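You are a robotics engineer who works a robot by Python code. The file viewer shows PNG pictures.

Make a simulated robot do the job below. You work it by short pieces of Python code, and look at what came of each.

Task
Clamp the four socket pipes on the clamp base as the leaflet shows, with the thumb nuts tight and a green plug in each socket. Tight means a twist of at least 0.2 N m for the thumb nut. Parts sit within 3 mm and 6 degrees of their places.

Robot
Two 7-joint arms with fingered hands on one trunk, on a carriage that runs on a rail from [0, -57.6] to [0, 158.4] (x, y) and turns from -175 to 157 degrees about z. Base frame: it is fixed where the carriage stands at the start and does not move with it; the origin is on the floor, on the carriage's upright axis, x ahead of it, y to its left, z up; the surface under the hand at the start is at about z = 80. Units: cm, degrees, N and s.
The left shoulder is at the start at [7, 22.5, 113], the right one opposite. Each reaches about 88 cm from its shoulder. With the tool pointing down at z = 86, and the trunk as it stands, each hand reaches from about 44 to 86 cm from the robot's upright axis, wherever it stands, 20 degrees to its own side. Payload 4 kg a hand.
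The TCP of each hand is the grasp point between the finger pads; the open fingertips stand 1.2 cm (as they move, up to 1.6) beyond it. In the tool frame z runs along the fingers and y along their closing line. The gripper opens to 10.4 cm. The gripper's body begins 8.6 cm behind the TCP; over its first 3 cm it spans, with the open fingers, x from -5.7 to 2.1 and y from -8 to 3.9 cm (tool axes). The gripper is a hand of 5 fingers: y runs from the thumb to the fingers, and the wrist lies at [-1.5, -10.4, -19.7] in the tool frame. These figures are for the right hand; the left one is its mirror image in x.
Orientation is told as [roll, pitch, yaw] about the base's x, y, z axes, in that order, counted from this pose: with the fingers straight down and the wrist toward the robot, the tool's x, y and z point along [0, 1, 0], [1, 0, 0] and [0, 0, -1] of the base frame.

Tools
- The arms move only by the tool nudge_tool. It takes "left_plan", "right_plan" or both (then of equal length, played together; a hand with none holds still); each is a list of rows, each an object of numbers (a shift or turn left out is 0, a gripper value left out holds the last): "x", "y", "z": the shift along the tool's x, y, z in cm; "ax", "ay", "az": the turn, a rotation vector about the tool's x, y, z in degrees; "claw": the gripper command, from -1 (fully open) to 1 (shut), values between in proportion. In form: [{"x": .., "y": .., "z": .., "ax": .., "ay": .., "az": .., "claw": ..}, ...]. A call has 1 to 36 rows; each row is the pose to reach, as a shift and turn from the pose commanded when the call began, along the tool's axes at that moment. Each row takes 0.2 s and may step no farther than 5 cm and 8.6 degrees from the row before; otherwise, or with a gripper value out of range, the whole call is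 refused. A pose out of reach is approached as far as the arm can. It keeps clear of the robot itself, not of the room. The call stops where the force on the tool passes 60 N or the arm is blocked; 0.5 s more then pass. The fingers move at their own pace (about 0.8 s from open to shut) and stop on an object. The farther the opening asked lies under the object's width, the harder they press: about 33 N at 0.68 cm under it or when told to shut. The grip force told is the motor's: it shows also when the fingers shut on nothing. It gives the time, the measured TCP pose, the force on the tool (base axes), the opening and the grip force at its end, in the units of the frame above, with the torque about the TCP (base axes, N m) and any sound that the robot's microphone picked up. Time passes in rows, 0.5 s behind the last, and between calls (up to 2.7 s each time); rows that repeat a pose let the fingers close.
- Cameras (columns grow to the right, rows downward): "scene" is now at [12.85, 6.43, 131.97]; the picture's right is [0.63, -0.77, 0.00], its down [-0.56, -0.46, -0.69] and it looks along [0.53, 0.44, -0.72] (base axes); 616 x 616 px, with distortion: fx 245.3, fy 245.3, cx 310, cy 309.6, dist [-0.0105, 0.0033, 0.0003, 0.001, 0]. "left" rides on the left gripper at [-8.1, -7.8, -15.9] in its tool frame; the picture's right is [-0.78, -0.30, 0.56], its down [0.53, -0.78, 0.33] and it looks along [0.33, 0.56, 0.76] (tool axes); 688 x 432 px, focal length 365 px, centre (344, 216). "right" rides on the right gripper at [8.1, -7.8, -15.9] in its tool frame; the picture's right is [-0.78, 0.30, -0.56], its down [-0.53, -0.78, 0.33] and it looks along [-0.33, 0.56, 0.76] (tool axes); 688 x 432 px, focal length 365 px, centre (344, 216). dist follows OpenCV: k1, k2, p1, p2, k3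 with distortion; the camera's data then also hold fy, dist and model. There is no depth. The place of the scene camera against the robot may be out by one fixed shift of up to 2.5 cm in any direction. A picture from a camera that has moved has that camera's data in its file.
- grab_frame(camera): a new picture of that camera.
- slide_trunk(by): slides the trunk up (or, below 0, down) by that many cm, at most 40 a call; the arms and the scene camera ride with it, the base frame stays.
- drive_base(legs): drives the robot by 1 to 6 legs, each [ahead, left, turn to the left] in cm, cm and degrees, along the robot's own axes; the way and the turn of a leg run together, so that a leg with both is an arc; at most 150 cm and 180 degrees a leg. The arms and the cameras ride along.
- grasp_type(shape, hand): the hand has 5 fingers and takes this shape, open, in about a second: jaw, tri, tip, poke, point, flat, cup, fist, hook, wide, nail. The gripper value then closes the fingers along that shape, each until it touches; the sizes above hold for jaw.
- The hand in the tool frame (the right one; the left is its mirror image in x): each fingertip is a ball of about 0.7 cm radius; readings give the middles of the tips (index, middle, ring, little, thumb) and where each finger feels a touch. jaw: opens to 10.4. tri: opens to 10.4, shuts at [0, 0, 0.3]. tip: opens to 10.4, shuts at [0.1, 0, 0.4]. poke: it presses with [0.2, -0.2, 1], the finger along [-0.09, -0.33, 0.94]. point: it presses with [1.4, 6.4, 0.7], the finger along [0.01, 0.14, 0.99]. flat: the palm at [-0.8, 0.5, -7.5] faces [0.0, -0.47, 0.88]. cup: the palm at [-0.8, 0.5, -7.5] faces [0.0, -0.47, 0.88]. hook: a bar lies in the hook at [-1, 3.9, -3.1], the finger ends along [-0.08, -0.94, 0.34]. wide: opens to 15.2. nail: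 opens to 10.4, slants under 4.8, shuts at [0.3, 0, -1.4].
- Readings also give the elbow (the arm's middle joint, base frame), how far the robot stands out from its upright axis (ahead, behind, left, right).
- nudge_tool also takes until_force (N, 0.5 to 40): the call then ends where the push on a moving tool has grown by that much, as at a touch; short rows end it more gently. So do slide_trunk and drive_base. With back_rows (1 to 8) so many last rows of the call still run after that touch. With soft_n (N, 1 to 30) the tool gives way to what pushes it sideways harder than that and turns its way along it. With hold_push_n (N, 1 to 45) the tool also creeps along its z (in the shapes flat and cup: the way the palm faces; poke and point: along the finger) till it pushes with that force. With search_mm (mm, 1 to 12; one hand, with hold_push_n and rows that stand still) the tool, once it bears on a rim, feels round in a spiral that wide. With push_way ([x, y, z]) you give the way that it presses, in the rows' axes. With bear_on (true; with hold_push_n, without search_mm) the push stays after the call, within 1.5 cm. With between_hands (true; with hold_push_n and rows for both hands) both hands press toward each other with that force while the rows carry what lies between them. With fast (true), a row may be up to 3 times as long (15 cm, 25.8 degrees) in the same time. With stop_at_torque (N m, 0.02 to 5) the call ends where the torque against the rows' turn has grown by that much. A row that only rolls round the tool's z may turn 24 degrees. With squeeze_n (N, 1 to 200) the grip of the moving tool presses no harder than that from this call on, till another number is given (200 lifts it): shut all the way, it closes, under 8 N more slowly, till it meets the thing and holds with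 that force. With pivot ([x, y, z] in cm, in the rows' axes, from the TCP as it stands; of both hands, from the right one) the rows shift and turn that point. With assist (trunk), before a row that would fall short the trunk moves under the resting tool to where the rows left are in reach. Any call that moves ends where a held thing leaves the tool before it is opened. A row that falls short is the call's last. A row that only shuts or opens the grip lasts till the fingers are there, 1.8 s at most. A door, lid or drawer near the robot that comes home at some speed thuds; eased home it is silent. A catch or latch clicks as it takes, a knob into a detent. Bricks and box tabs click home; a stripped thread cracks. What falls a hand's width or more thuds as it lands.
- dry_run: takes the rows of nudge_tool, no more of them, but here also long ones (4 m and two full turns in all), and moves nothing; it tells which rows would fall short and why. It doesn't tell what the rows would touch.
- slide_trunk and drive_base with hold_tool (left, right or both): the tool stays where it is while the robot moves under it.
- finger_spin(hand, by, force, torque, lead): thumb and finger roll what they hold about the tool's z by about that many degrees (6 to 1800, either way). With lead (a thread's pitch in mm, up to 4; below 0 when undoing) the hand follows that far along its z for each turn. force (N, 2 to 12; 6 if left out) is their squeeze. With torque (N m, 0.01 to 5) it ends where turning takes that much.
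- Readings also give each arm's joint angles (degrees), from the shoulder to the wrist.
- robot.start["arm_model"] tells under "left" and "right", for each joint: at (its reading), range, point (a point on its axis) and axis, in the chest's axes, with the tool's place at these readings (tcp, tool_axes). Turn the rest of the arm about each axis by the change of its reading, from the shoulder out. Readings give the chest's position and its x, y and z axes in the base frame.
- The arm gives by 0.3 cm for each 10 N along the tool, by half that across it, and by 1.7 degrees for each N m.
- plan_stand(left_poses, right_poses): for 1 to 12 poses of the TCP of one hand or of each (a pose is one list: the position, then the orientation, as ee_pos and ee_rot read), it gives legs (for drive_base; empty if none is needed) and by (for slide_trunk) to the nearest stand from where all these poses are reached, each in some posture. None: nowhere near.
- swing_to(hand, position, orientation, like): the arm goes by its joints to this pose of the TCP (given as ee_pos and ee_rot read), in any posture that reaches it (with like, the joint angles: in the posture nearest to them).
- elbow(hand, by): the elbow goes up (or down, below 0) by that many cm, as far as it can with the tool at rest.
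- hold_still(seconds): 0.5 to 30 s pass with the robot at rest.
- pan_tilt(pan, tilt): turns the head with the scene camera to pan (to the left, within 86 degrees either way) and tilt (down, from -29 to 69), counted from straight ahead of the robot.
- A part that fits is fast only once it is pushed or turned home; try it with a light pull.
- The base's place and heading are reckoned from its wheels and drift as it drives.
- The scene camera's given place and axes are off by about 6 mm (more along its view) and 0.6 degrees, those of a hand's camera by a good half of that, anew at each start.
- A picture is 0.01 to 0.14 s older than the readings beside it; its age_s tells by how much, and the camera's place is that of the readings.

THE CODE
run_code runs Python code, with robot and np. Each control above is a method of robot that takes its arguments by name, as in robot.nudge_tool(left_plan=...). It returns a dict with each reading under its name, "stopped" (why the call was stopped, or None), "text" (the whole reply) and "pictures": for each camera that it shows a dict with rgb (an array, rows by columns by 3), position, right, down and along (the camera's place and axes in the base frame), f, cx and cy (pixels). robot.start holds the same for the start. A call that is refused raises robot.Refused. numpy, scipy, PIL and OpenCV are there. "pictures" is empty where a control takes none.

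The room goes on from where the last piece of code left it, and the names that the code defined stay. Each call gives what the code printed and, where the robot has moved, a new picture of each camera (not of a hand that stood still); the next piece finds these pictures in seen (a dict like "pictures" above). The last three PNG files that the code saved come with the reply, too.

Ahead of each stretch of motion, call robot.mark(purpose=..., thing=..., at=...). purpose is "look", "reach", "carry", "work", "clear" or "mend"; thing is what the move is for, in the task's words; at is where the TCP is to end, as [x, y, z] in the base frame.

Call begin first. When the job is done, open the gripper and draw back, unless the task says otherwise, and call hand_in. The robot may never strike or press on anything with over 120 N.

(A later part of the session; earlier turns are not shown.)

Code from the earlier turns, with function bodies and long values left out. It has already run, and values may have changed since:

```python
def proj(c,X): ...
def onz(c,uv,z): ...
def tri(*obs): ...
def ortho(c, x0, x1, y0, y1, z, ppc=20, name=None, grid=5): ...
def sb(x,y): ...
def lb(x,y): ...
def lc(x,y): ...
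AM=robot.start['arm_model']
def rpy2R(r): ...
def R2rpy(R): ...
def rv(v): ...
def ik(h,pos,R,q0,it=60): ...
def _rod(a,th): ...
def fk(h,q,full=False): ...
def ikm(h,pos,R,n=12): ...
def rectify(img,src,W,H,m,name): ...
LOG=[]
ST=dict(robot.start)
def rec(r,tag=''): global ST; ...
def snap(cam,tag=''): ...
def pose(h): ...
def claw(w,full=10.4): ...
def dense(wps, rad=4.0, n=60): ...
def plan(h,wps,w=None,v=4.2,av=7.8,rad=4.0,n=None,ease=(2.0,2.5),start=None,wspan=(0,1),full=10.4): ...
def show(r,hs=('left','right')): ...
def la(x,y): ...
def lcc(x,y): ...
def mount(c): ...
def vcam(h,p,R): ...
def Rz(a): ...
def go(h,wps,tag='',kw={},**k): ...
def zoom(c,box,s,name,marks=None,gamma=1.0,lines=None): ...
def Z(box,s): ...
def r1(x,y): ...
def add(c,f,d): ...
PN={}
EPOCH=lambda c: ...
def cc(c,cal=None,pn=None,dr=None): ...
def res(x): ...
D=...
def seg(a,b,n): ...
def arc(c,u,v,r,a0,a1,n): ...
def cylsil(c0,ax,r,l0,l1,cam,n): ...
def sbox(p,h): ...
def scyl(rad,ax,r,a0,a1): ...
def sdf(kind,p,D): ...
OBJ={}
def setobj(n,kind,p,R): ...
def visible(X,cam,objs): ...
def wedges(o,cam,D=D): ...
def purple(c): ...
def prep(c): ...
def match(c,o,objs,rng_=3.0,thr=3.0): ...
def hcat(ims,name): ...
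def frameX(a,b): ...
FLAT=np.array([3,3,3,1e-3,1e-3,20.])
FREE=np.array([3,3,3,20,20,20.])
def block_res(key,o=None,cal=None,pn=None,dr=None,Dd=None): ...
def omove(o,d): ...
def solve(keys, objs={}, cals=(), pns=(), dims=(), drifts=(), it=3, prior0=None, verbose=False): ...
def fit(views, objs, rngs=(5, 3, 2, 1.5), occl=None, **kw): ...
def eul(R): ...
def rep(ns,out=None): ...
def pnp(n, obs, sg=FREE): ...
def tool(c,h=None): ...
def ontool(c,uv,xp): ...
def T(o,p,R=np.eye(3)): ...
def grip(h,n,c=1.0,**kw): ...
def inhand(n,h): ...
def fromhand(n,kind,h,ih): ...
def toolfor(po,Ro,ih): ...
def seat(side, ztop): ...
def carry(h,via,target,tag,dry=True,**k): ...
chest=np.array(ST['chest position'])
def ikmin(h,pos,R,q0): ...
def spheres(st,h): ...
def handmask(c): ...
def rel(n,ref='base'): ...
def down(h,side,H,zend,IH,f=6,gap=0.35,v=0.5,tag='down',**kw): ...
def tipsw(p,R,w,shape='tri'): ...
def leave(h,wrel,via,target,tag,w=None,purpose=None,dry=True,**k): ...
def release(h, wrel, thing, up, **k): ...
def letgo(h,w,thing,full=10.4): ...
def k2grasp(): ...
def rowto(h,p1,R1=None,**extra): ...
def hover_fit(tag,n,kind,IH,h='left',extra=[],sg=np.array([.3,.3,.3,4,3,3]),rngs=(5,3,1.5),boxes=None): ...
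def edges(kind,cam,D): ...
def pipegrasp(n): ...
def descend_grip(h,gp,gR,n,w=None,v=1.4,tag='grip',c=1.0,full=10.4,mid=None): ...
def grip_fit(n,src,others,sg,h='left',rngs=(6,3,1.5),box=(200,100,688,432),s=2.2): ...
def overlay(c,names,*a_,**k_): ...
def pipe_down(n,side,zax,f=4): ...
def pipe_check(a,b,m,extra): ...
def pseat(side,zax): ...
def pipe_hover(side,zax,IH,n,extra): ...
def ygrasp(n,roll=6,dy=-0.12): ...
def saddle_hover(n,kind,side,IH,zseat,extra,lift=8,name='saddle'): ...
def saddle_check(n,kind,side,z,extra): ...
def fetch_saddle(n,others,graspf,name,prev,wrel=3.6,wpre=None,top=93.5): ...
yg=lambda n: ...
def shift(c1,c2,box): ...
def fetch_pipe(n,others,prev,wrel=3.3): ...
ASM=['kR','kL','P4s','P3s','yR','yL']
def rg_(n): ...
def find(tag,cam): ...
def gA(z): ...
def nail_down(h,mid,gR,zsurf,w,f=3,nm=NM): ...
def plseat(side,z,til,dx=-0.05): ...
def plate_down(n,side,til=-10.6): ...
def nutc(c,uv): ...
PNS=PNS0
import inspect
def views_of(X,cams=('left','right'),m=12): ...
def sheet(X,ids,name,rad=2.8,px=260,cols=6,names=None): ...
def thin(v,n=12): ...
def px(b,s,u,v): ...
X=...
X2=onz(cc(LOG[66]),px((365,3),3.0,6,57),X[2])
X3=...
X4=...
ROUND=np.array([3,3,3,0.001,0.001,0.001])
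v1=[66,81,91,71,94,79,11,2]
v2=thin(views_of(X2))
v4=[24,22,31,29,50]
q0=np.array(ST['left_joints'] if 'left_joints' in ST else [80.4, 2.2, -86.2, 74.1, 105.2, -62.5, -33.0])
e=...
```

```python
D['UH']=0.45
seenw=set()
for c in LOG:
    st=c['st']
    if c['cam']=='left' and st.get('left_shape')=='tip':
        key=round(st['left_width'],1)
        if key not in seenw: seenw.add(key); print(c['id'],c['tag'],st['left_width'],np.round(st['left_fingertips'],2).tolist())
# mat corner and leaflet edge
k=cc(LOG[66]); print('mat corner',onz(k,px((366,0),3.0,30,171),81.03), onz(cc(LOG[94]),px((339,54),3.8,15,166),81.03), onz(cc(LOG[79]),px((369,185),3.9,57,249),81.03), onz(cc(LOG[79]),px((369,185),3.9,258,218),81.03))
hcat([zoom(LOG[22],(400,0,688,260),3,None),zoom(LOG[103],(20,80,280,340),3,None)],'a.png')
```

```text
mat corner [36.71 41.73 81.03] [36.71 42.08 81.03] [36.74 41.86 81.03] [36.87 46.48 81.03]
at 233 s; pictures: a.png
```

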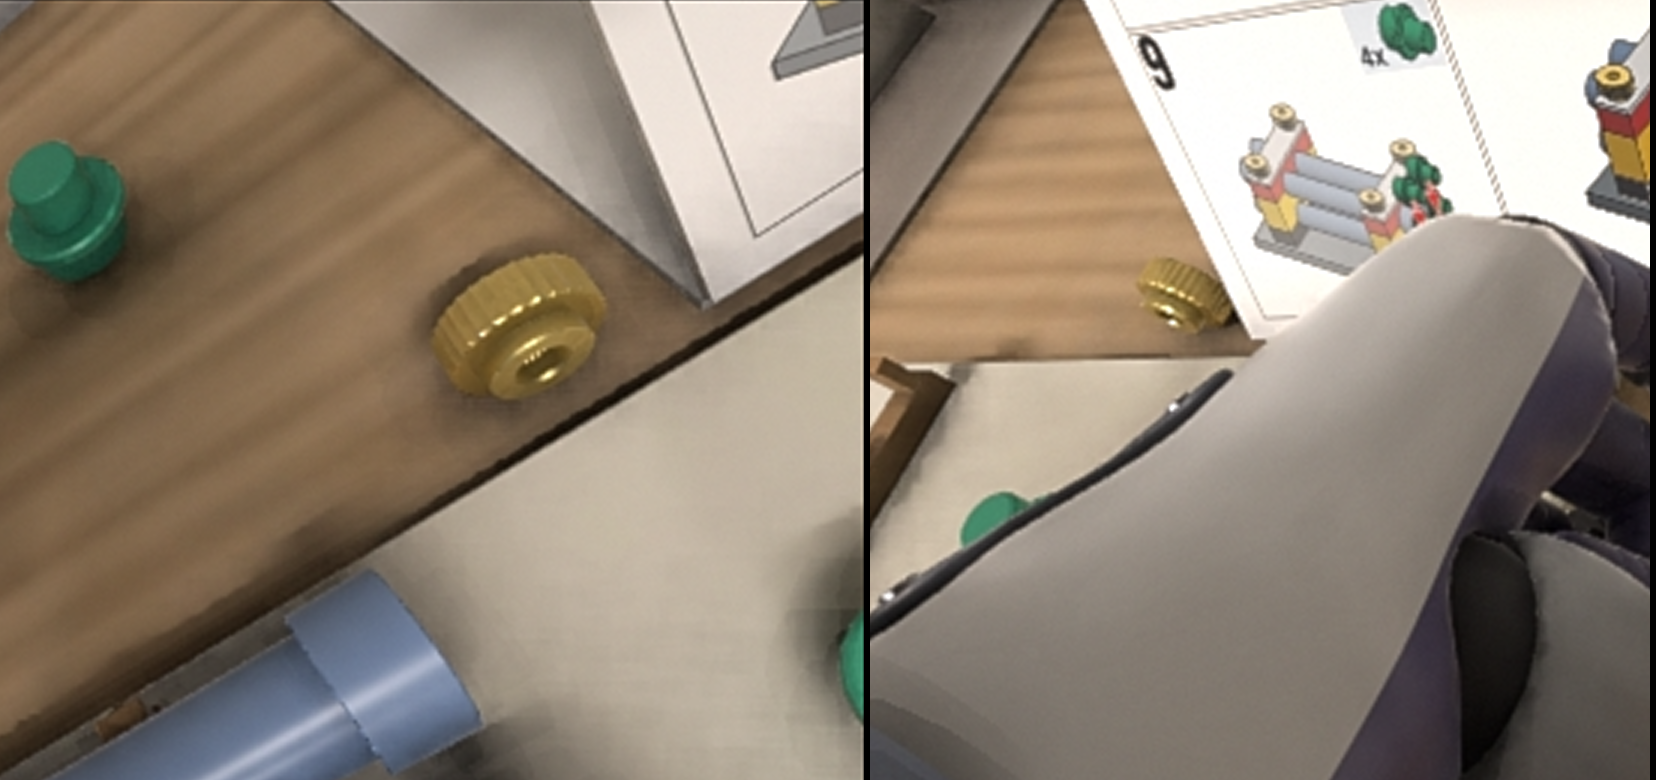

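```python
def obstacles():
    B=OBJ['base']; O=[]
    def bx(nm,c,hs,R=np.eye(3)): O.append((nm,np.array(c,float),np.array(hs,float),R))
    def bb(nm,c,hs): bx(nm,T(B,c)[0],hs,B['R'])
    bb('base',[0,0,-0.55],[7,11,0.55])
    for s in(-1,1):
        bb('stack%d'%s,[0,7*s,3.85],[6.25,1.42,3.85])
        for x in(-4.81,4.81):
            if (x>0,s) in NUTON: bb('nut',[x,7*s,8.35],[1.34,1.34,0.7])
            else: bb('stud',[x,7*s,8],[0.4,0.4,0.36])
    bb('pipes',[0,1.3,3.6],[3.3,11.4,3.1]); bb('sockets',[0,-9.35,3.6],[3.6,0.8,3.4])
    bx('table',[64,50,75.15],[32,90,5]); bx('mat',[54.7,64.9,80.5],[18,23,0.45])
    bx('strip',[41.2,48.2,81.3],[0.4,4.6,0.45]); bx('strip',[47.2,48.2,81.3],[0.4,4.6,0.45])
    bx('leaflet',[79,34.3,93.7],[0.15,21.2,14.5],rv([0,20.7,0])); bx('wall',[100,40,100],[5,100,40])
    for n in LOOSE:
        o=OBJ[n]
        if o['kind']=='nut': bx(n,T(o,[0,0,-0.67])[0],[1.25,1.25,0.67],o['R'])
        else: bx(n,T(o,[0,0,-0.45])[0],[1.45,1.45,0.85],o['R']); bx(n+'k',T(o,[0,0,1.1])[0],[0.85,0.85,0.7],o['R'])
    return O
NUTON=set(); LOOSE=['n1','n2','n3','n4']
def tipst(h,w,shape='tip'):
    sx=1 if h=='left' else -1
    t=np.array([[-0.1,w/2+0.65,0.35],[1.2,-1,-5],[2.6,-1,-5.3],[4,-1,-6],[-0.05,-w/2-0.75,0.3]])*[sx,1,1]
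    return {h+'_fingertips':t}
def clearance(h,p,R,st=None,skip=(),top=4):
    R=rpy2R(R) if np.ndim(R)==1 else R; S=spheres(st or ST,h); X=p+S[:,:3]@R.T; out=[]
    for nm,c,hs,Ro in obstacles():
        if nm in skip: continue
        q=np.abs((X-c)@Ro)-hs; d=np.linalg.norm(np.maximum(q,0),axis=1)+np.minimum(q.max(1),0)-S[:,3]; i=d.argmin(); out.append((round(float(d[i]),2),nm,np.round(S[i,:3],1).tolist()))
    return sorted(out)[:top]
def pathclear(h,rows,st=None,skip=()):
    p,R=pose(h); best={}
    for k,r in enumerate(rows):
        pp=p+R@np.array([r.get(a,0) for a in'xyz']); RR=R@rv([r.get(a,0) for a in('ax','ay','az')])
        for d,nm,s in clearance(h,pp,RR,st,skip,99):
            if nm not in best or d<best[nm][0]: best[nm]=(d,nm,k,s)
    return sorted(best.values())[:4]
for yaw in(-125,-135,-145): print(yaw,clearance('left',OBJ['n2']['p']+[0,0,-0.1],[0,0,yaw],tipst('left',4.0),skip=('n2','table')))
p0,R0_=pose('left'); hv=OBJ['n2']['p']+[0,0,4.5]
wps=[(p0+[-0.3,0.3,5.5],R0_),([37.5,33,94],[0,0,-125]),(hv,[0,0,-140])]
rows=plan('left',wps); print(len(rows),pathclear('left',rows[3:]),robot.dry_run(left_plan=rows)['text'])
print(clearance('left',hv,[0,0,-140],tipst('left',10.4)))
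```

```text
-125 [(0.02, 'mat', [-0.0, -2.8, 0.3]), (1.37, 'n1', [-0.0, -3.0, -0.3]), (2.81, 'strip', [0.0, -3.6, -2.0]), (3.31, 'stack1', [4.6, 1.4, -9.1])]
-135 [(0.32, 'mat', [-0.0, -2.8, 0.3]), (1.88, 'n1', [-0.0, -3.0, -0.3]), (2.71, 'strip', [0.0, -3.6, -2.0]), (3.77, 'stack1', [4.3, -0.7, -11.0])]
-145 [(0.67, 'mat', [-0.0, -2.8, 0.3]), (2.37, 'n1', [-0.0, -2.8, 0.3]), (2.8, 'strip', [-0.0, -3.4, -1.4]), (3.98, 'stack1', [4.3, -0.7, -11.0])]
10 [(4.6, 'stack1', 5, [3.9, 0.3, -4.2]), (5.11, 'n2', 6, [-0.2, -2.7, -1.4]), (5.38, 'stud', 4, [3.9, 0.3, -4.2]), (5.64, 'stack-1', 0, [-0.2, 2.6, -1.4])] every row is in reach
left fingertips at the last pose, as now bent (base frame): [[33.7, 37.3, 87.4], [36.6, 38.5, 90.8], [37.9, 37.4, 91.6], [38.7, 36.7, 92.3], [37.8, 40.7, 87.4]]
[(3.32, 'strip', [-0.0, -6.0, 0.3]), (3.98, 'mat', [-0.0, -6.0, 0.3]), (4.39, 'stack1', [4.3, 0.3, -4.2]), (4.78, 'table', [-0.0, -6.0, 0.3])]
at 233 s; pictures: scene
```

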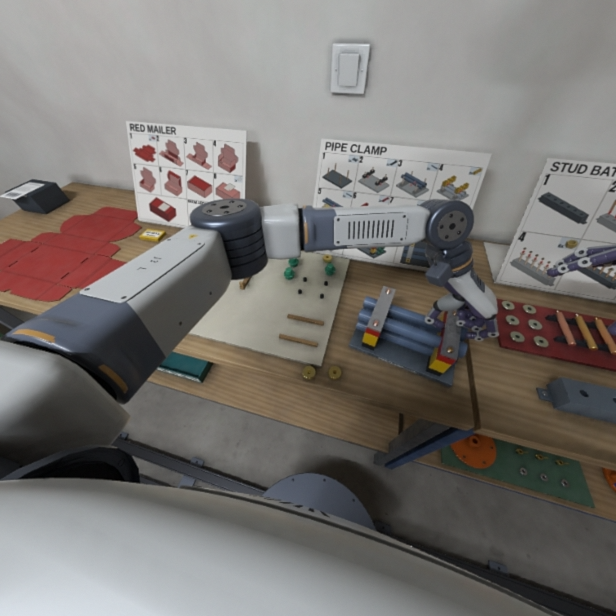

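```python
robot.mark(purpose='reach',thing='thumb nut',at=[35.9,38.7,81.5])
r=rec(robot.nudge_tool(left_plan=rows),'to n2'); show(r,('left',))
r=rec(robot.grasp_type(shape='tip',hand='left')); show(r,('left',)); print(np.round(ST['left_fingertips'],2).tolist())
a=snap('left','pre n2'); b=snap('right','pre n2')
old=OBJ['n2']['p'].copy()
hcat([overlay(a,['n2','n1'],(230,120,560,400),2.6,save=False),overlay(b,['pR','pL','rR','rL','base'],(0,40,300,320),2.6,save=False)],'a.png')
```

```text
t 235.7 stopped: None
left [35.83, 38.95, 85.94] [0.4, 0.2, -139.9] F [-0.5, -0.1, -0.2] T [-0.01, -0.03, 0.01] w 3.72 g 0.0 q [74.4, 34.0, -84.7, 111.2, 110.2, -75.4, -67.7]
   left joints allow a turn about the tool's z of : [140.0, -190.0]
t 236.6 stopped: None
left [35.8, 38.99, 85.93] [0.3, 0.2, -139.8] F [0.0, -0.5, 0.5] T [0.0, 0.02, -0.01] w 9.59 g 0.2 q [74.4, 34.0, -84.7, 111.3, 110.2, -75.5, -67.6]
[[0.03, 5.58, 0.25], [0.83, -0.4, -4.71], [2.45, -0.69, -5.63], [3.62, -0.77, -6.22], [-0.1, -5.83, 0.22]]
at 237 s; pictures: scene, left, a.png
```

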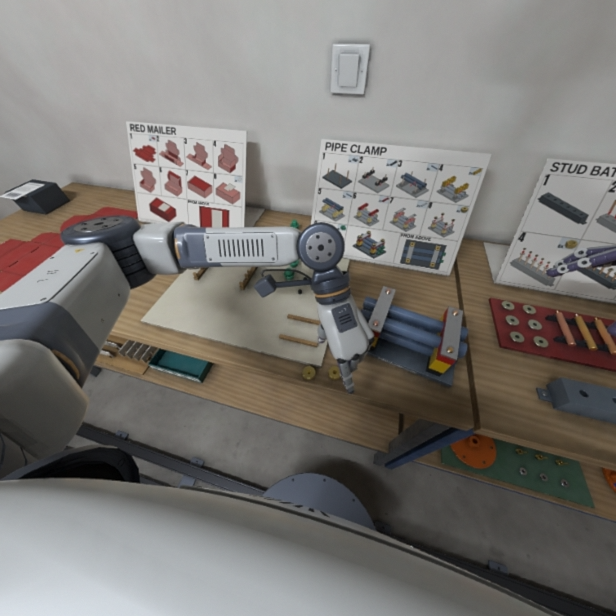

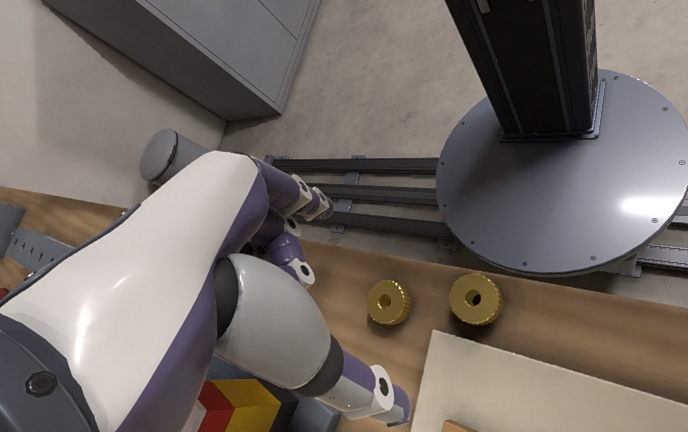

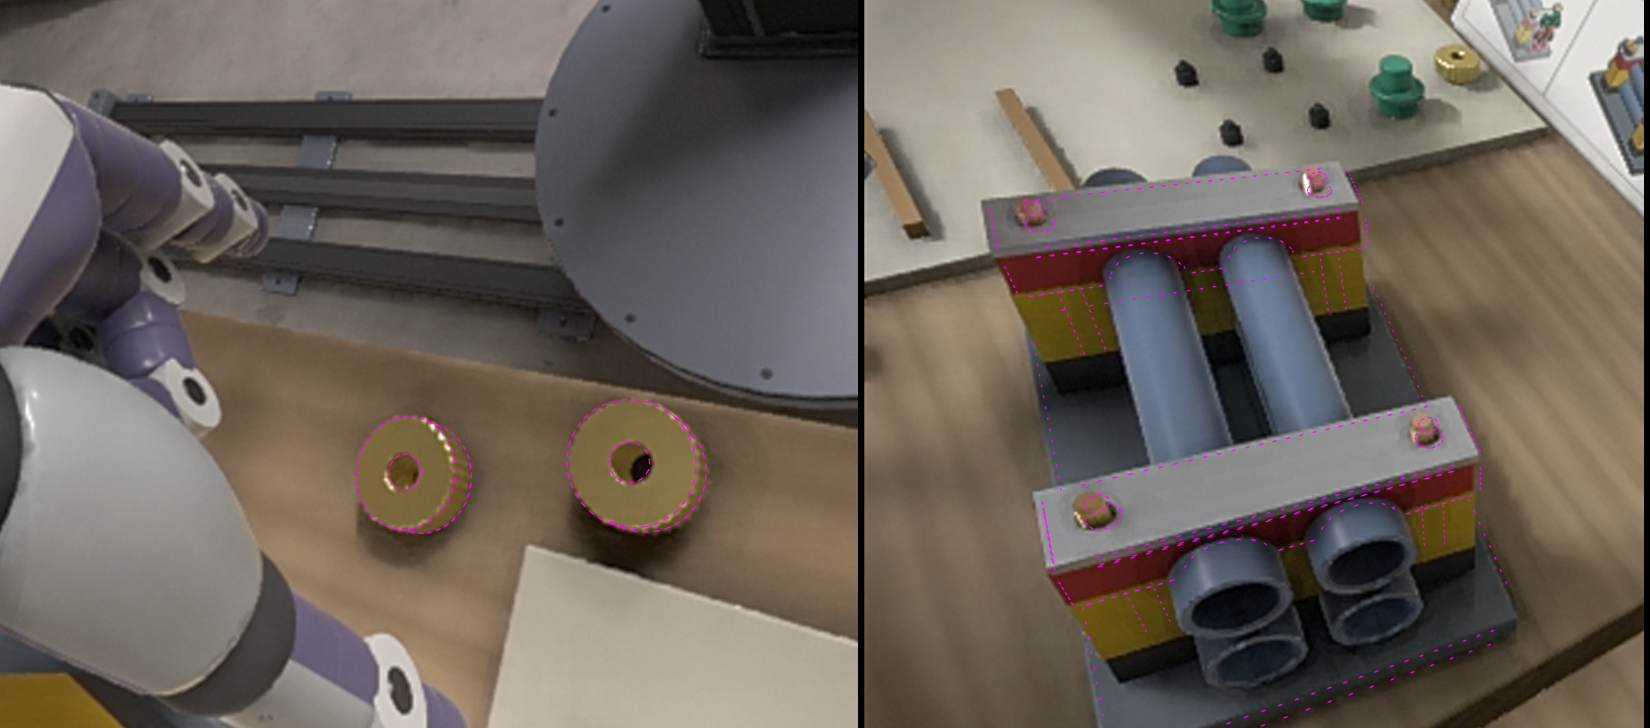

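```python
print(fit([(a,['n2','n1'])],{'n2':np.array([0.3,0.3,0.001,.001,.001,.001]),'n1':np.array([0.3,0.3,0.001,.001,.001,.001])},rngs=(2,1.5)), OBJ['n2']['p']-old)
def pinch_down(h,gp,gR,w=4.0,n=7,tag='grip',v=1.4):
    rows=plan(h,[(gp,gR)],v=v,av=5,ease=(2,2.5),w=w,wspan=(0,0.01))
    last={k:v_ for k,v_ in rows[-1].items() if k!='claw'}
    rows+=[dict(last),{**last,'claw':1.0}]
    r=rec(getattr(robot,'nudge_tool')(**{h+'_plan':rows},squeeze_n=n),tag); print(len(rows),'rows',end=' '); show(r,(h,)); print(np.round(ST[h+'_fingertips'],2).tolist()); return r
gR=rpy2R([0,0,-140]); gp=np.r_[OBJ['n2']['p'][:2],81.5]-gR@[-0.05,-0.04,0]
pinch_down('left',gp,gR,tag='grip n2')
a=snap('left','grip n2'); overlay(a,['n2'],(270,170,450,330),5)
```

```text
({('o', 'n2'): array([0.01, 0.01, 0.  , 0.  , 0.  , 0.  ]), ('o', 'n1'): array([0.01, 0.01, 0.  , 0.  , 0.  , 0.  ])}, 143, 0.2876687724138481) [ 0.01 -0.04  0.  ]
7 rows t 239.5 stopped: None
left [35.8, 38.5, 81.65] [-0.4, -0.1, -140.4] F [0.4, -0.7, -0.3] T [0.0, 0.02, 0.0] w 2.4 g 6.9 q [70.1, 32.4, -86.9, 107.7, 106.6, -73.9, -70.9]
   left_mean force : [0.18, 0.14, 0.13]
   left_touch : [[-0.21, 1.19, 0.42], None, None, None, [-0.12, -1.51, 0.35]]
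   right_mean force : [0.09, 0.06, -0.2]
   left joints allow a turn about the tool's z of : [140.0, -140.0]
[[0.04, 1.69, 0.32], [0.88, -0.4, -4.94], [2.48, -0.72, -5.74], [3.68, -0.76, -6.4], [0.06, -1.95, 0.33]]
at 239 s; pictures: scene, left, a.png
```

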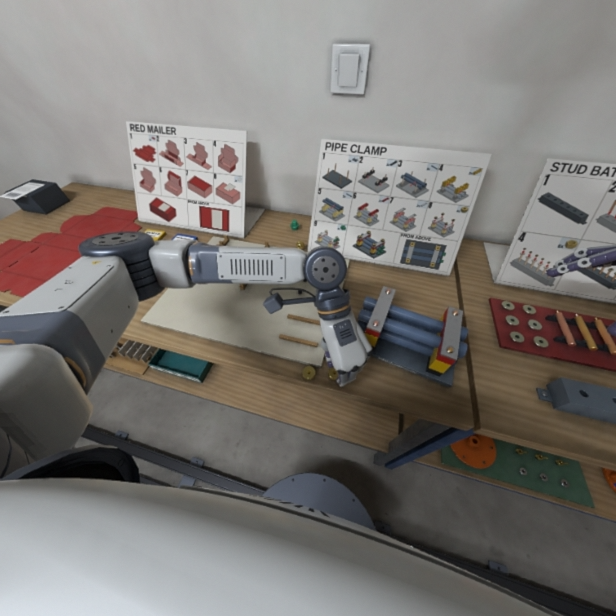

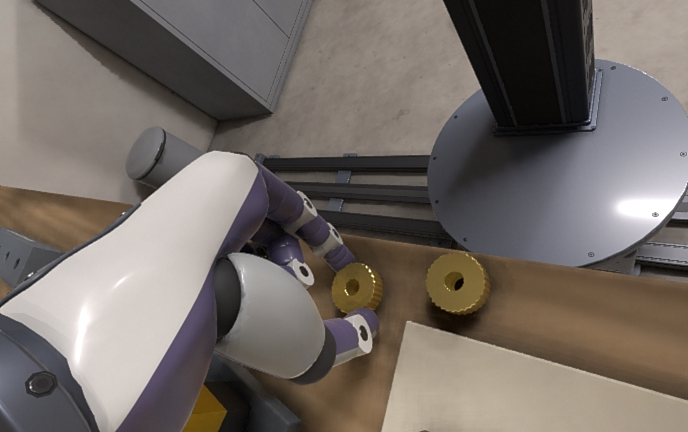

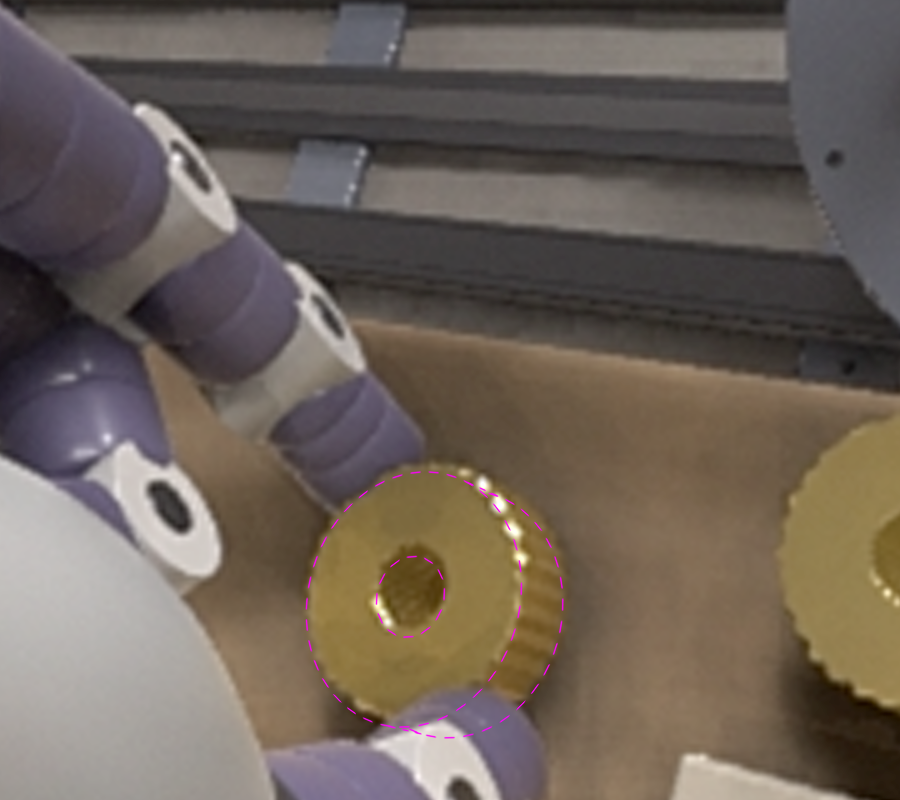

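```python
OBJ['n2g']=dict(OBJ['n2'])
print(fit([(a,['n2g'])],{'n2g':np.array([0.3,0.3,0.001,.001,.001,.001])},rngs=(3,2,1.5)), OBJ['n2g']['p']-OBJ['n2']['p'])
IH=inhand('n2g','left'); print(IH[0], IH[1][:,2])
overlay(a,['n2g'],(270,170,450,330),5)
def stud(far,side,z): return T(OBJ['base'],[(1 if far else -1)*D['HS']/2,side*D['SS']/2,z])[0]
for far in(0,1):
  for side in(1,-1):
    s=stud(far,side,9.0); print(far,side,s,[ (y,round(ik('left',s-chest,rpy2R([0,0,y]),ST['left_joint angles'])[2])) for y in(-160,-130,-100,-60,-20)])
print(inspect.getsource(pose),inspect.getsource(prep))
```

```text
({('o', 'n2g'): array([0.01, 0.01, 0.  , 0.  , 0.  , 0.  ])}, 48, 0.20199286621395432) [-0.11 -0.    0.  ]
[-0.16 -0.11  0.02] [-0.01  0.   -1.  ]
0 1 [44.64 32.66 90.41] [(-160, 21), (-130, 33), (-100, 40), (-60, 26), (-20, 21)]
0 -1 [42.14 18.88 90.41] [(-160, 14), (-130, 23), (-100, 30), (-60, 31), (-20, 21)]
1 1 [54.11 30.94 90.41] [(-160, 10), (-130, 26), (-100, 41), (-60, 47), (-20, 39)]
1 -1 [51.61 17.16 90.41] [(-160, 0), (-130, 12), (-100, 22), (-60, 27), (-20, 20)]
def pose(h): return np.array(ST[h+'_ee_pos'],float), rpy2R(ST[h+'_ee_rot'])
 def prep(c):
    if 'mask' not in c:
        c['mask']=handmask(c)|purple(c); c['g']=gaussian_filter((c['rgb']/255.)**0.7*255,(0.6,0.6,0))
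at 239 s; pictures: a.png
```

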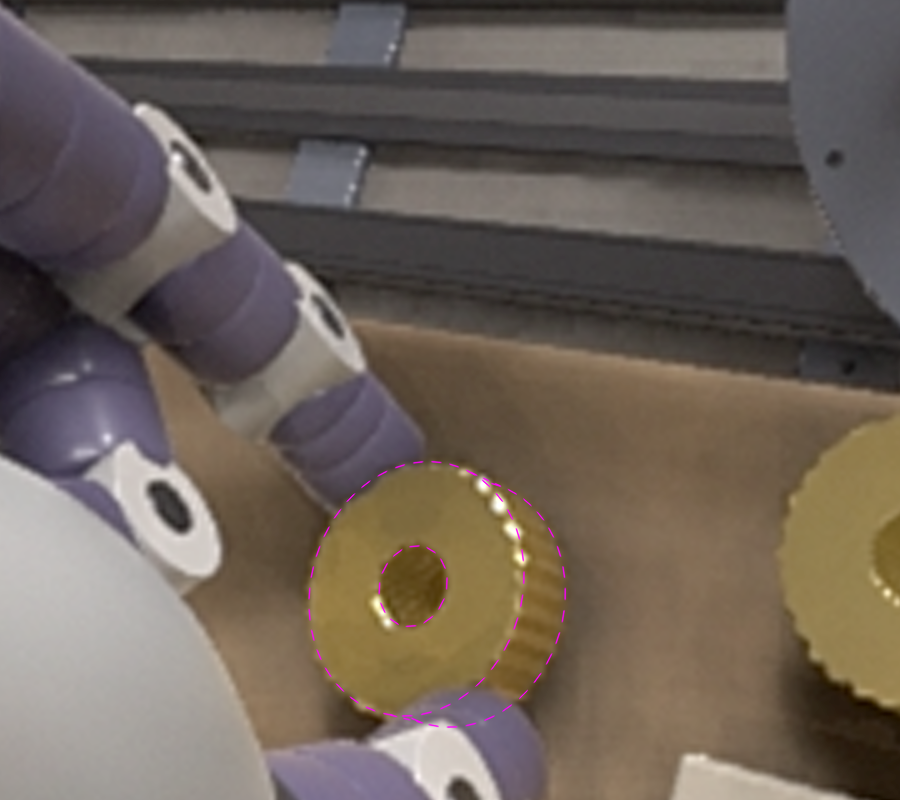

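```python
LOOSE.remove('n2')
def nut_tool(far,side,ztop,yaw,IH):
    R=rpy2R([0,0,yaw]); ax=R@IH[1][:,2]; up=OBJ['base']['R'][:,2]
    R=rv(np.degrees(np.cross(ax,up)))@R
    return stud(far,side,ztop)-R@IH[0],R
tp,tR=nut_tool(0,-1,D['SH']+1.34+0.7,-100,IH)
p0,R0_=pose('left')
wps=[(p0+[0,-0.3,6],R0_),([38.5,29,93.5],[0,0,-115]),(tp+[-0.3,1,1.2],tR),(tp,tR)]
rows=plan('left',wps,v=3.6); print(len(rows),pathclear('left',rows[2:]))
robot.mark(purpose='carry',thing='thumb nut',at=[float(x) for x in tp-[0,0,0.8]])
carry('left',wps[:-1],wps[-1],'hover n2',v=3.6)
a=snap('left','hover n2'); b=snap('right','hover n2'); fromhand('n2h','nut','left',IH)
def around(c,X,rad=3.5):
    k=cc(c); uv=proj(k,X); d=(X-k['position'])@k['along']; r_=int(np.ceil(rad*c['f']/d)); return (int(uv[0])-r_,int(uv[1])-r_,int(uv[0])+r_,int(uv[1])+r_),780/(2*r_)
def two(a,b,X,names,rad=3.5,name='a.png'):
    hcat([overlay(c,names,*around(c,X,rad),save=False) for c in(a,b)],name)
two(a,b,stud(0,-1,8.8),['n2h','base','pR'])
```

```text
11 [(1.34, 'stud', 8, [0.1, -2.0, 0.3]), (1.51, 'stack-1', 8, [0.1, -2.0, 0.3]), (2.45, 'sockets', 8, [0.0, 1.7, 0.3]), (2.71, 'pipes', 8, [0.1, -2.0, 0.3])]
11 rows t 242.1 stopped: None
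left [42.45, 18.86, 91.68] [-0.4, -0.3, -100.0] F [-0.3, 1.0, -0.9] T [0.04, 0.01, 0.01] w 2.29 g 7.4 q [84.8, 8.0, -87.0, 92.8, 96.7, -56.9, -18.7]
   left_touch : [[-0.16, 1.26, 0.41], None, None, None, [-0.24, -1.48, 0.26]]
   left joints allow a turn about the tool's z of : [90.0, -150.0]
at 242 s; pictures: scene, left, a.png
```

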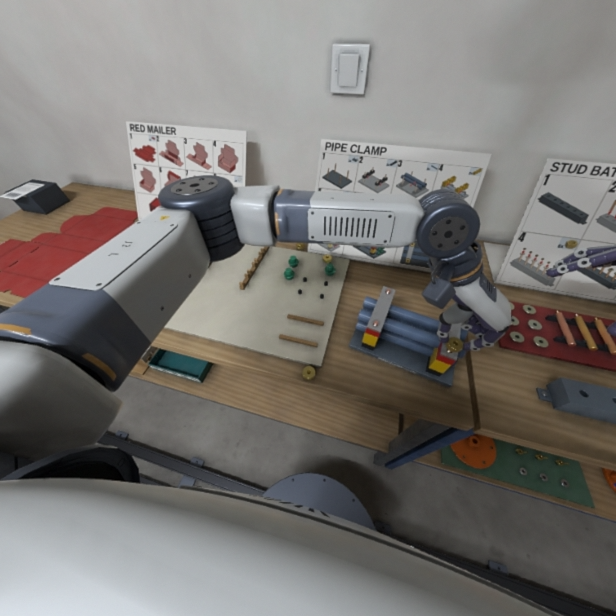

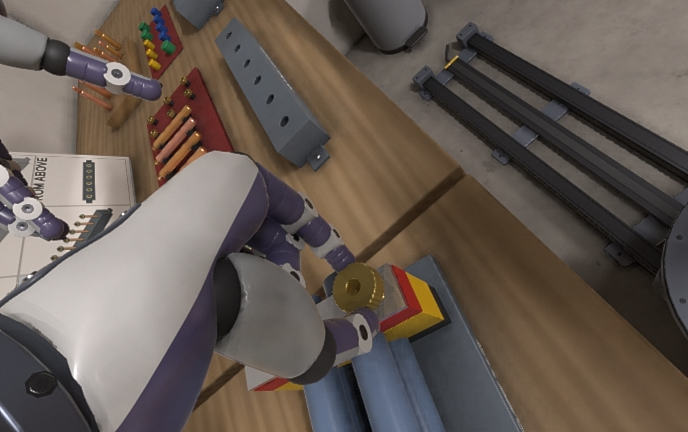

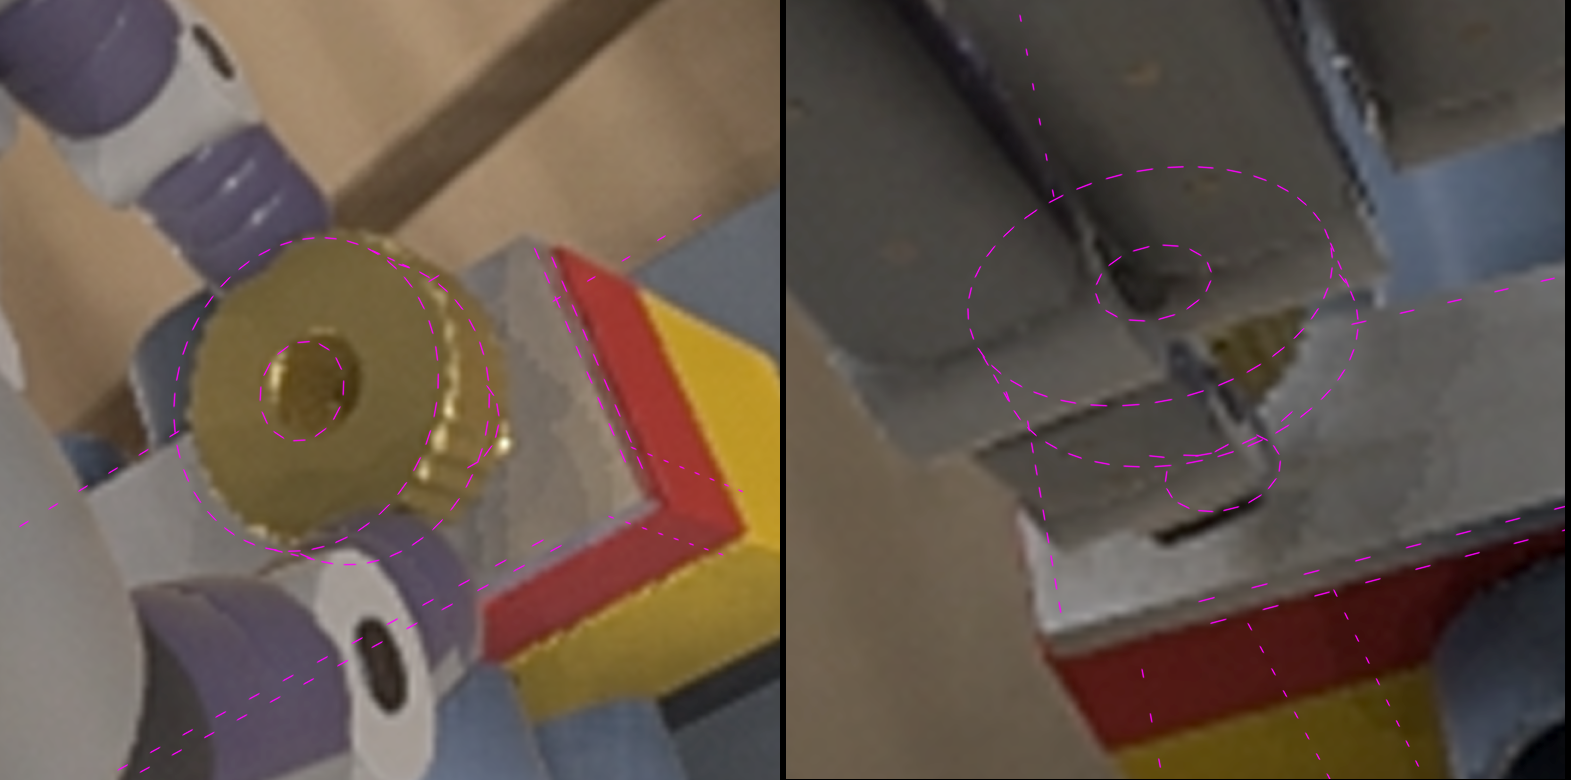

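```python
ids=[find('seat pBh','left'),find('pre n2','right'),find('seat pAh','left'),a]
SM=np.array([0.1,0.1,0.1,0.5,0.5,0.5])
stackR=['kR','yR','rR','pR']; stackL=['kL','yL','rL','pL']
vw=[(find('seat pBh','left'),stackR+['base']),(find('pre n2','right'),stackR+stackL+['base']),(find('seat pAh','left'),stackL+['base']),(a,stackR+['base'])]
print(fit(vw,{n:SM for n in stackR+stackL},rngs=(3,2,1.5),occl=ASM+['base'],pns=[v[0]['id'] for v in vw])[1:])
for n in stackR+stackL: print(n,rel(n))
for v in vw: print(np.round(PN[v[0]['id']],2))
print(fit([(a,['n2h'])],{'n2h':np.array([0.3,0.3,0.03,3,3,0.001])},rngs=(3,2,1.5)))
print(rel('n2h'), 'stud',-D['HS']/2,-D['SS']/2)
hcat([overlay(a,['n2h','base']+stackR,(280,220,480,420),4,save=False),overlay(vw[0][0],['base']+stackR,(340,170,540,370),4,save=False)],'a.png')
```

```text
(1320, 0.31625867512455774)
kR (array([-0.05, -6.92,  1.82]), array([-0.18, -0.04,  0.28]))
yR (array([-0.06, -6.96,  5.46]), array([0.67, 0.14, 0.15]))
rR (array([-0.05, -6.99,  7.21]), array([0.65, 0.11, 0.29]))
pR (array([-0.  , -7.05,  7.69]), array([ 0.36, -0.36, -0.16]))
kL (array([-0.02,  7.15,  1.82]), array([-0.31, -0.08, -0.09]))
yL (array([-0.06,  7.14,  5.42]), array([0.38, 0.02, 0.02]))
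rL (array([-0.04,  7.14,  7.19]), array([-0.25, -0.12,  0.09]))
pL (array([-0.05,  7.03,  7.71]), array([ 0.79, -0.2 ,  0.16]))
[ 0.03  0.02 -0.02  0.04  0.01  0.05]
[ 0.05 -0.01 -0.06 -0.13 -0.05 -0.16]
[ 0.    0.01 -0.01  0.04 -0.04  0.04]
[-0.   -0.08  0.   -0.15 -0.05 -0.04]
({('o', 'n2h'): array([0.02, 0.02, 0.03, 1.68, 1.28, 0.  ])}, 49, 0.4358204645586834)
(array([-4.78, -6.95, 10.24]), array([ 0.98,  2.4 , 50.72])) stud -4.813654287627752 -7.003868081072914
at 242 s; pictures: a.png
```

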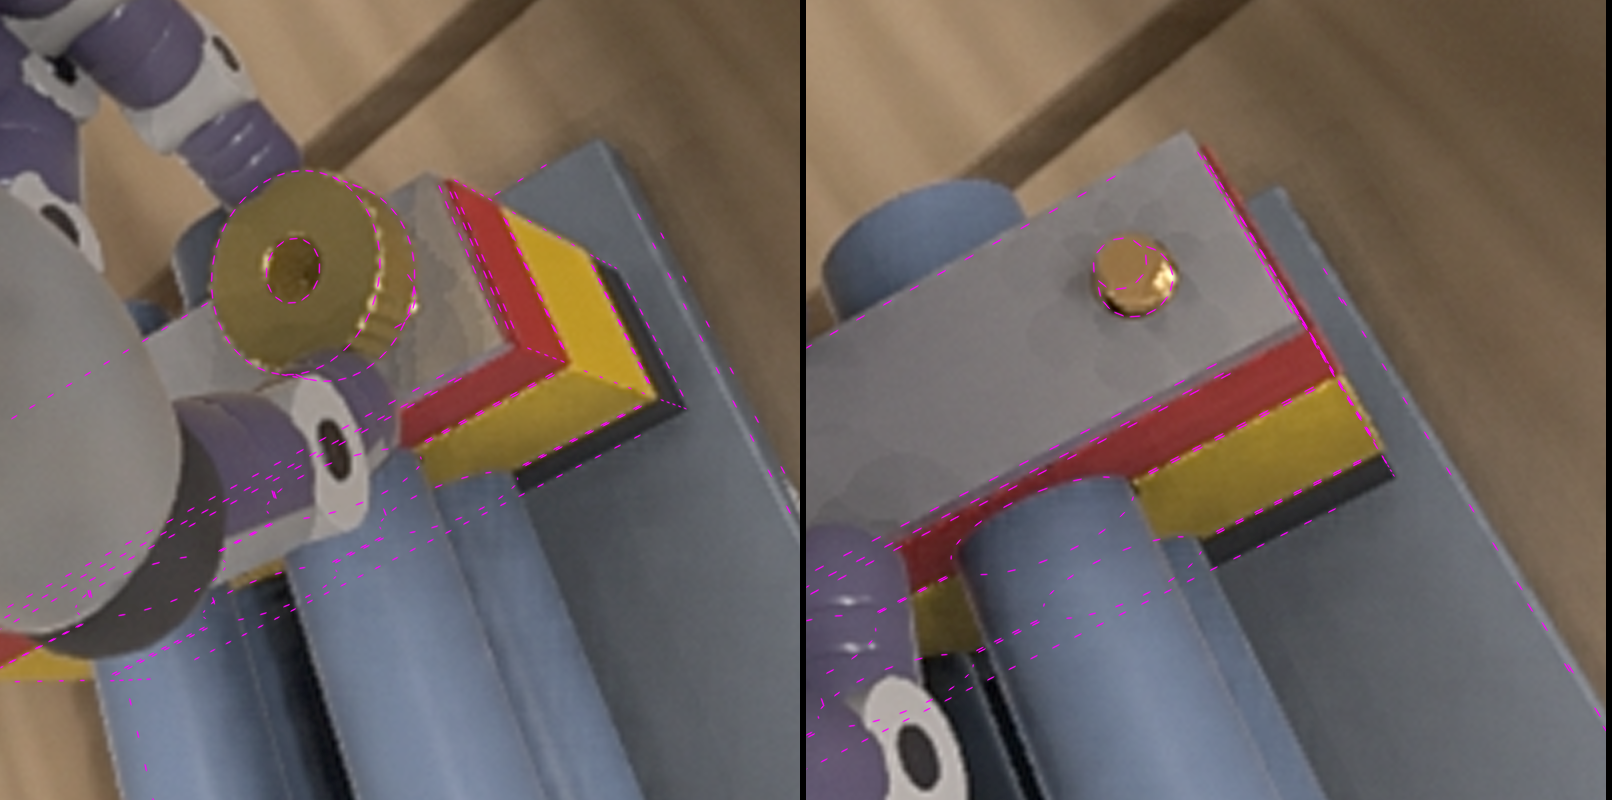

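```python
def nut_down(n,far,side,f=2.5,zend=8.95):
    o=OBJ[n]; hub=T(o,[0,0,-1.0])[0]; s=stud(far,side,0); d=s-hub; d[2]=0
    p,R=pose('left'); z=rel(n)[0][2]; rows=[]; dz=0
    while z+dz>zend:
        dz-=0.22 if z+dz>9.95 else 0.12; rows.append(rowto('left',p+d+[0,0,dz]))
    r=rec(robot.nudge_tool(left_plan=rows,until_force=f)); show(r,('left',))
    print('shift',d,'nut top now about',z+pose('left')[0][2]-p[2]); return r
IH=inhand('n2h','left'); print(IH[0])
nut_down('n2h',0,-1)
a=snap('left','on n2'); b=snap('right','on n2'); fromhand('n2s','nut','left',IH)
def clampfit(c,side): return fit([(c,(stackR if side<0 else stackL)+['base'])],{},rngs=(3,2,1.5),occl=ASM+['base'],pns=[c['id']])[1:]
print(clampfit(a,-1))
print(fit([(a,['n2s'])],{'n2s':np.array([0.3,0.3,0.1,3,3,0.001])},rngs=(3,2,1.5))); print(rel('n2s'))
two(a,b,stud(0,-1,8.8),['n2s','base','pR'])
```

```text
[-0.27 -0.02  0.03]
t 244.1 stopped: stopped in row 7 (left hand): the force on the tool changed by as much as was asked; the commanded pose now lies on the row's line, as far along as the tool got
left [42.42, 18.82, 91.03] [-0.3, -0.3, -100.0] F [0.6, 1.4, 0.6] T [0.02, -0.02, -0.01] w 2.36 g 3.9 q [84.1, 7.9, -87.3, 92.6, 96.0, -56.5, -18.9]
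   left_touch : [[-0.17, 1.24, 0.4], None, None, None, [-0.24, -1.51, 0.31]]
   left joints allow a turn about the tool's z of : [90.0, -150.0]
   stopped in row 7 (left hand) : the force on the tool changed by as much as was asked; the commanded pose now lies on the row's line, as far along as the tool got
shift [-0.   -0.03  0.  ] nut top now about 9.591030496778671
(197, 0.34629366885985335)
({('o', 'n2s'): array([0.03, 0.04, 0.08, 1.44, 1.31, 0.  ])}, 56, 0.3295520383621847)
(array([-4.8 , -7.01,  9.62]), array([-0.29,  2.57, 50.66]))
at 244 s; pictures: scene, left, a.png
```

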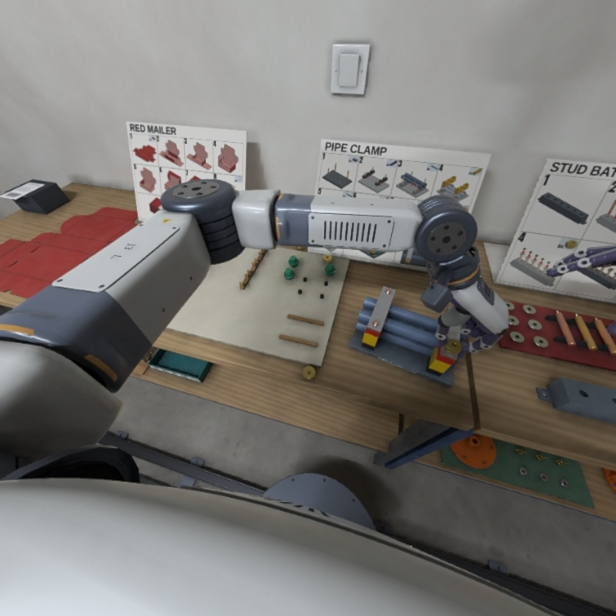

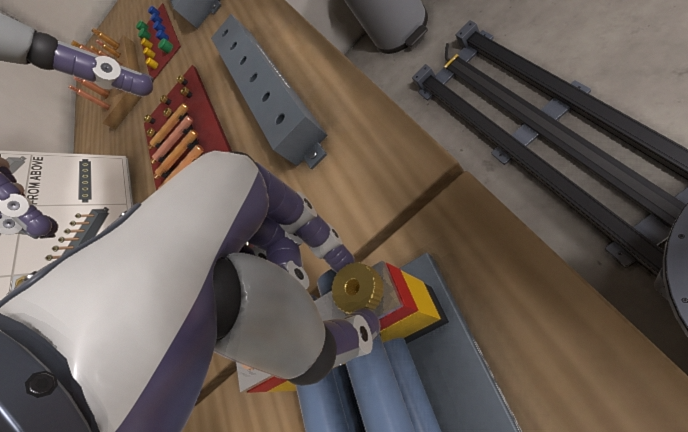

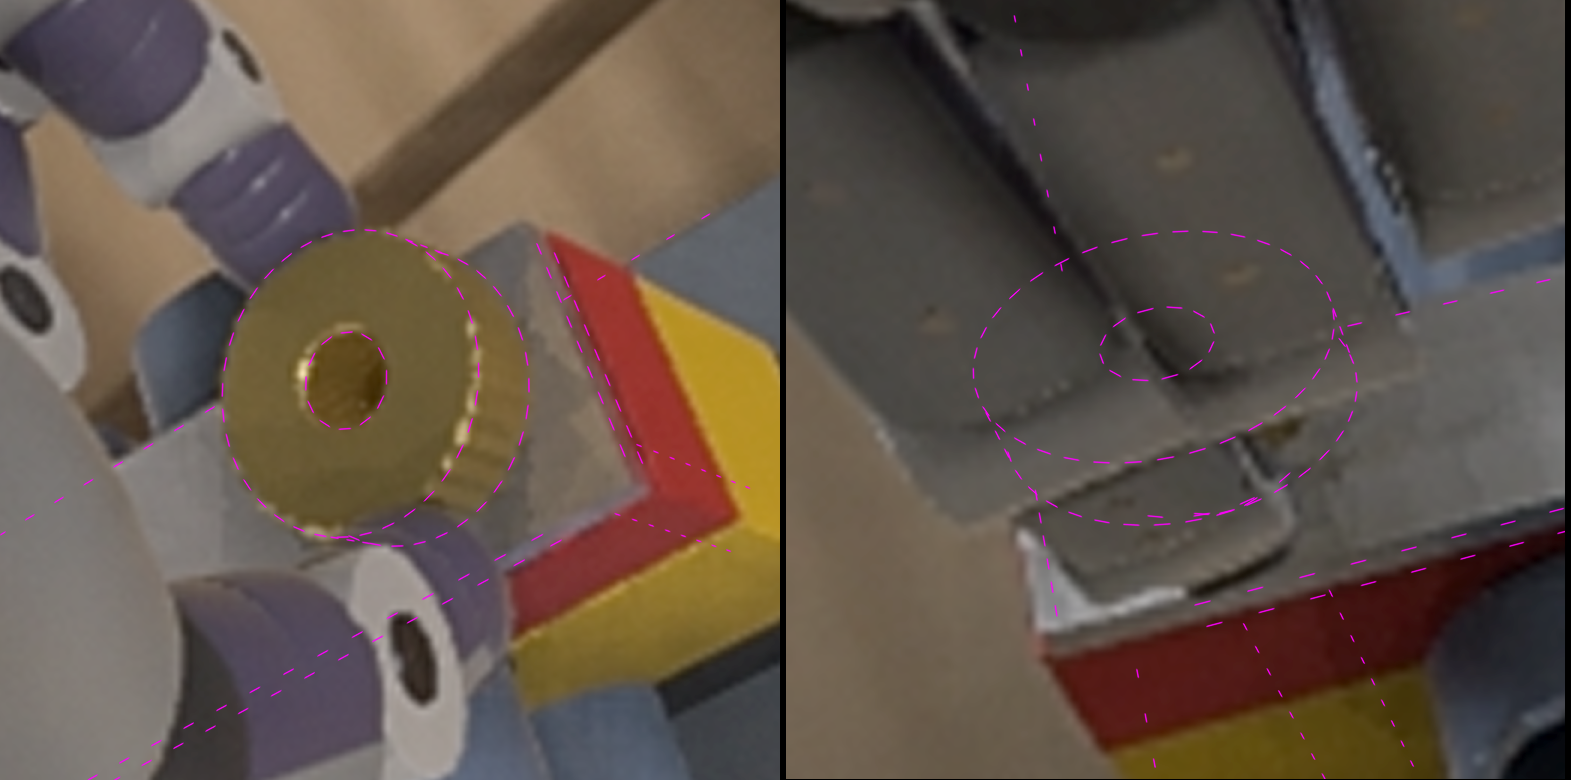

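```python
robot.mark(purpose='work',thing='thumb nut',at=[42.4,18.8,90.4])
r=rec(robot.finger_spin(hand='left',by=180,force=6,torque=0.1,lead=1.25)); show(r,('left',)); print(r['text'][:1500])
a=snap('left','spin1 n2'); b=snap('right','spin1 n2'); print(clampfit(a,-1))
print(fit([(a,['n2s'])],{'n2s':np.array([0.3,0.3,0.2,3,3,0.001])},rngs=(4,3,2,1.5))); print(rel('n2s'),inhand('n2s','left')[0])
two(a,b,stud(0,-1,8.8),['n2s','base','pR'])
```

```text
t 256.8 stopped: None
left [42.43, 18.81, 91.0] [-0.3, -0.3, -100.0] F [-0.1, -0.8, -0.3] T [0.01, 0.0, -0.02] w 3.2 g 0.0 q [84.1, 7.9, -87.3, 92.6, 95.9, -56.4, -18.9]
   fingers rolled : 178.0
   strokes : 6
clock: 256.8
left_ee_pos: [42.43, 18.81, 91.0]
left_ee_rot: [-0.3, -0.3, -100.0]
left_wrist_force: [-0.1, -0.8, -0.3]
left_ft_torque: [0.01, 0.0, -0.02]
left_width: 3.2
left_grip_force: 0.0
left_shape: tip
left_fingertips: [[-0.14, 2.23, 0.43], [0.78, -0.09, -4.75], [2.49, -0.62, -5.53], [3.62, -0.73, -6.26], [0.08, -2.47, 0.28]]
left_joint angles: [84.1, 7.9, -87.3, 92.6, 95.9, -56.4, -18.9]
left_elbow: [40.56, 60.6, 109.78]
right_ee_pos: [50.91, 1.87, 99.11]
right_ee_rot: [24.2, -7.9, 33.9]
right_wrist_force: [-0.2, 0.6, -0.6]
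right_ft_torque: [0.0, -0.02, 0.03]
right_width: 10.37
right_grip_force: 0.1
right_shape: jaw
right_fingertips: [[0.6, 5.86, 0.33], [-1.08, 5.89, 0.36], [-2.74, 5.91, 0.02], [-4.36, 5.67, -1.9], [0.05, -5.94, 0.22]]
right_joint angles: [45.8, 75.4, -34.2, 97.7, 116.1, -66.4, -14.2]
right_elbow: [15.07, -20.06, 107.19]
trunk travel left (down, up): [-62.6, 31.4]
robot x, y, heading: [-0.05, 35.14, 0.3]
stands out: [59.2, 22.8, 145.2, 114.9]
chest position: [-0.01, 35.27, 113.16]
chest axes: [[1.0, 0.003, 0.0], [-0.003, 1.0, 0.0], [0.0, 0.0, 1.0]]
head pan, tilt: [14.9, 51.9]
fingers rolled: 178.0
strokes: 6
(195, 0.3198669845545681)
({('o', 'n2s'): array([0.04, 0.05, 0.1 , 1.27, 1.16, 0.  ])}, 67, 0.35852308815371103)
(array([-4.8 , -7.  ,  9.59]), array([ 1.54,  4.21, 50.77])) [-0.29 -0.03 -0.  ]
at 257 s; pictures: scene, left, a.png
```

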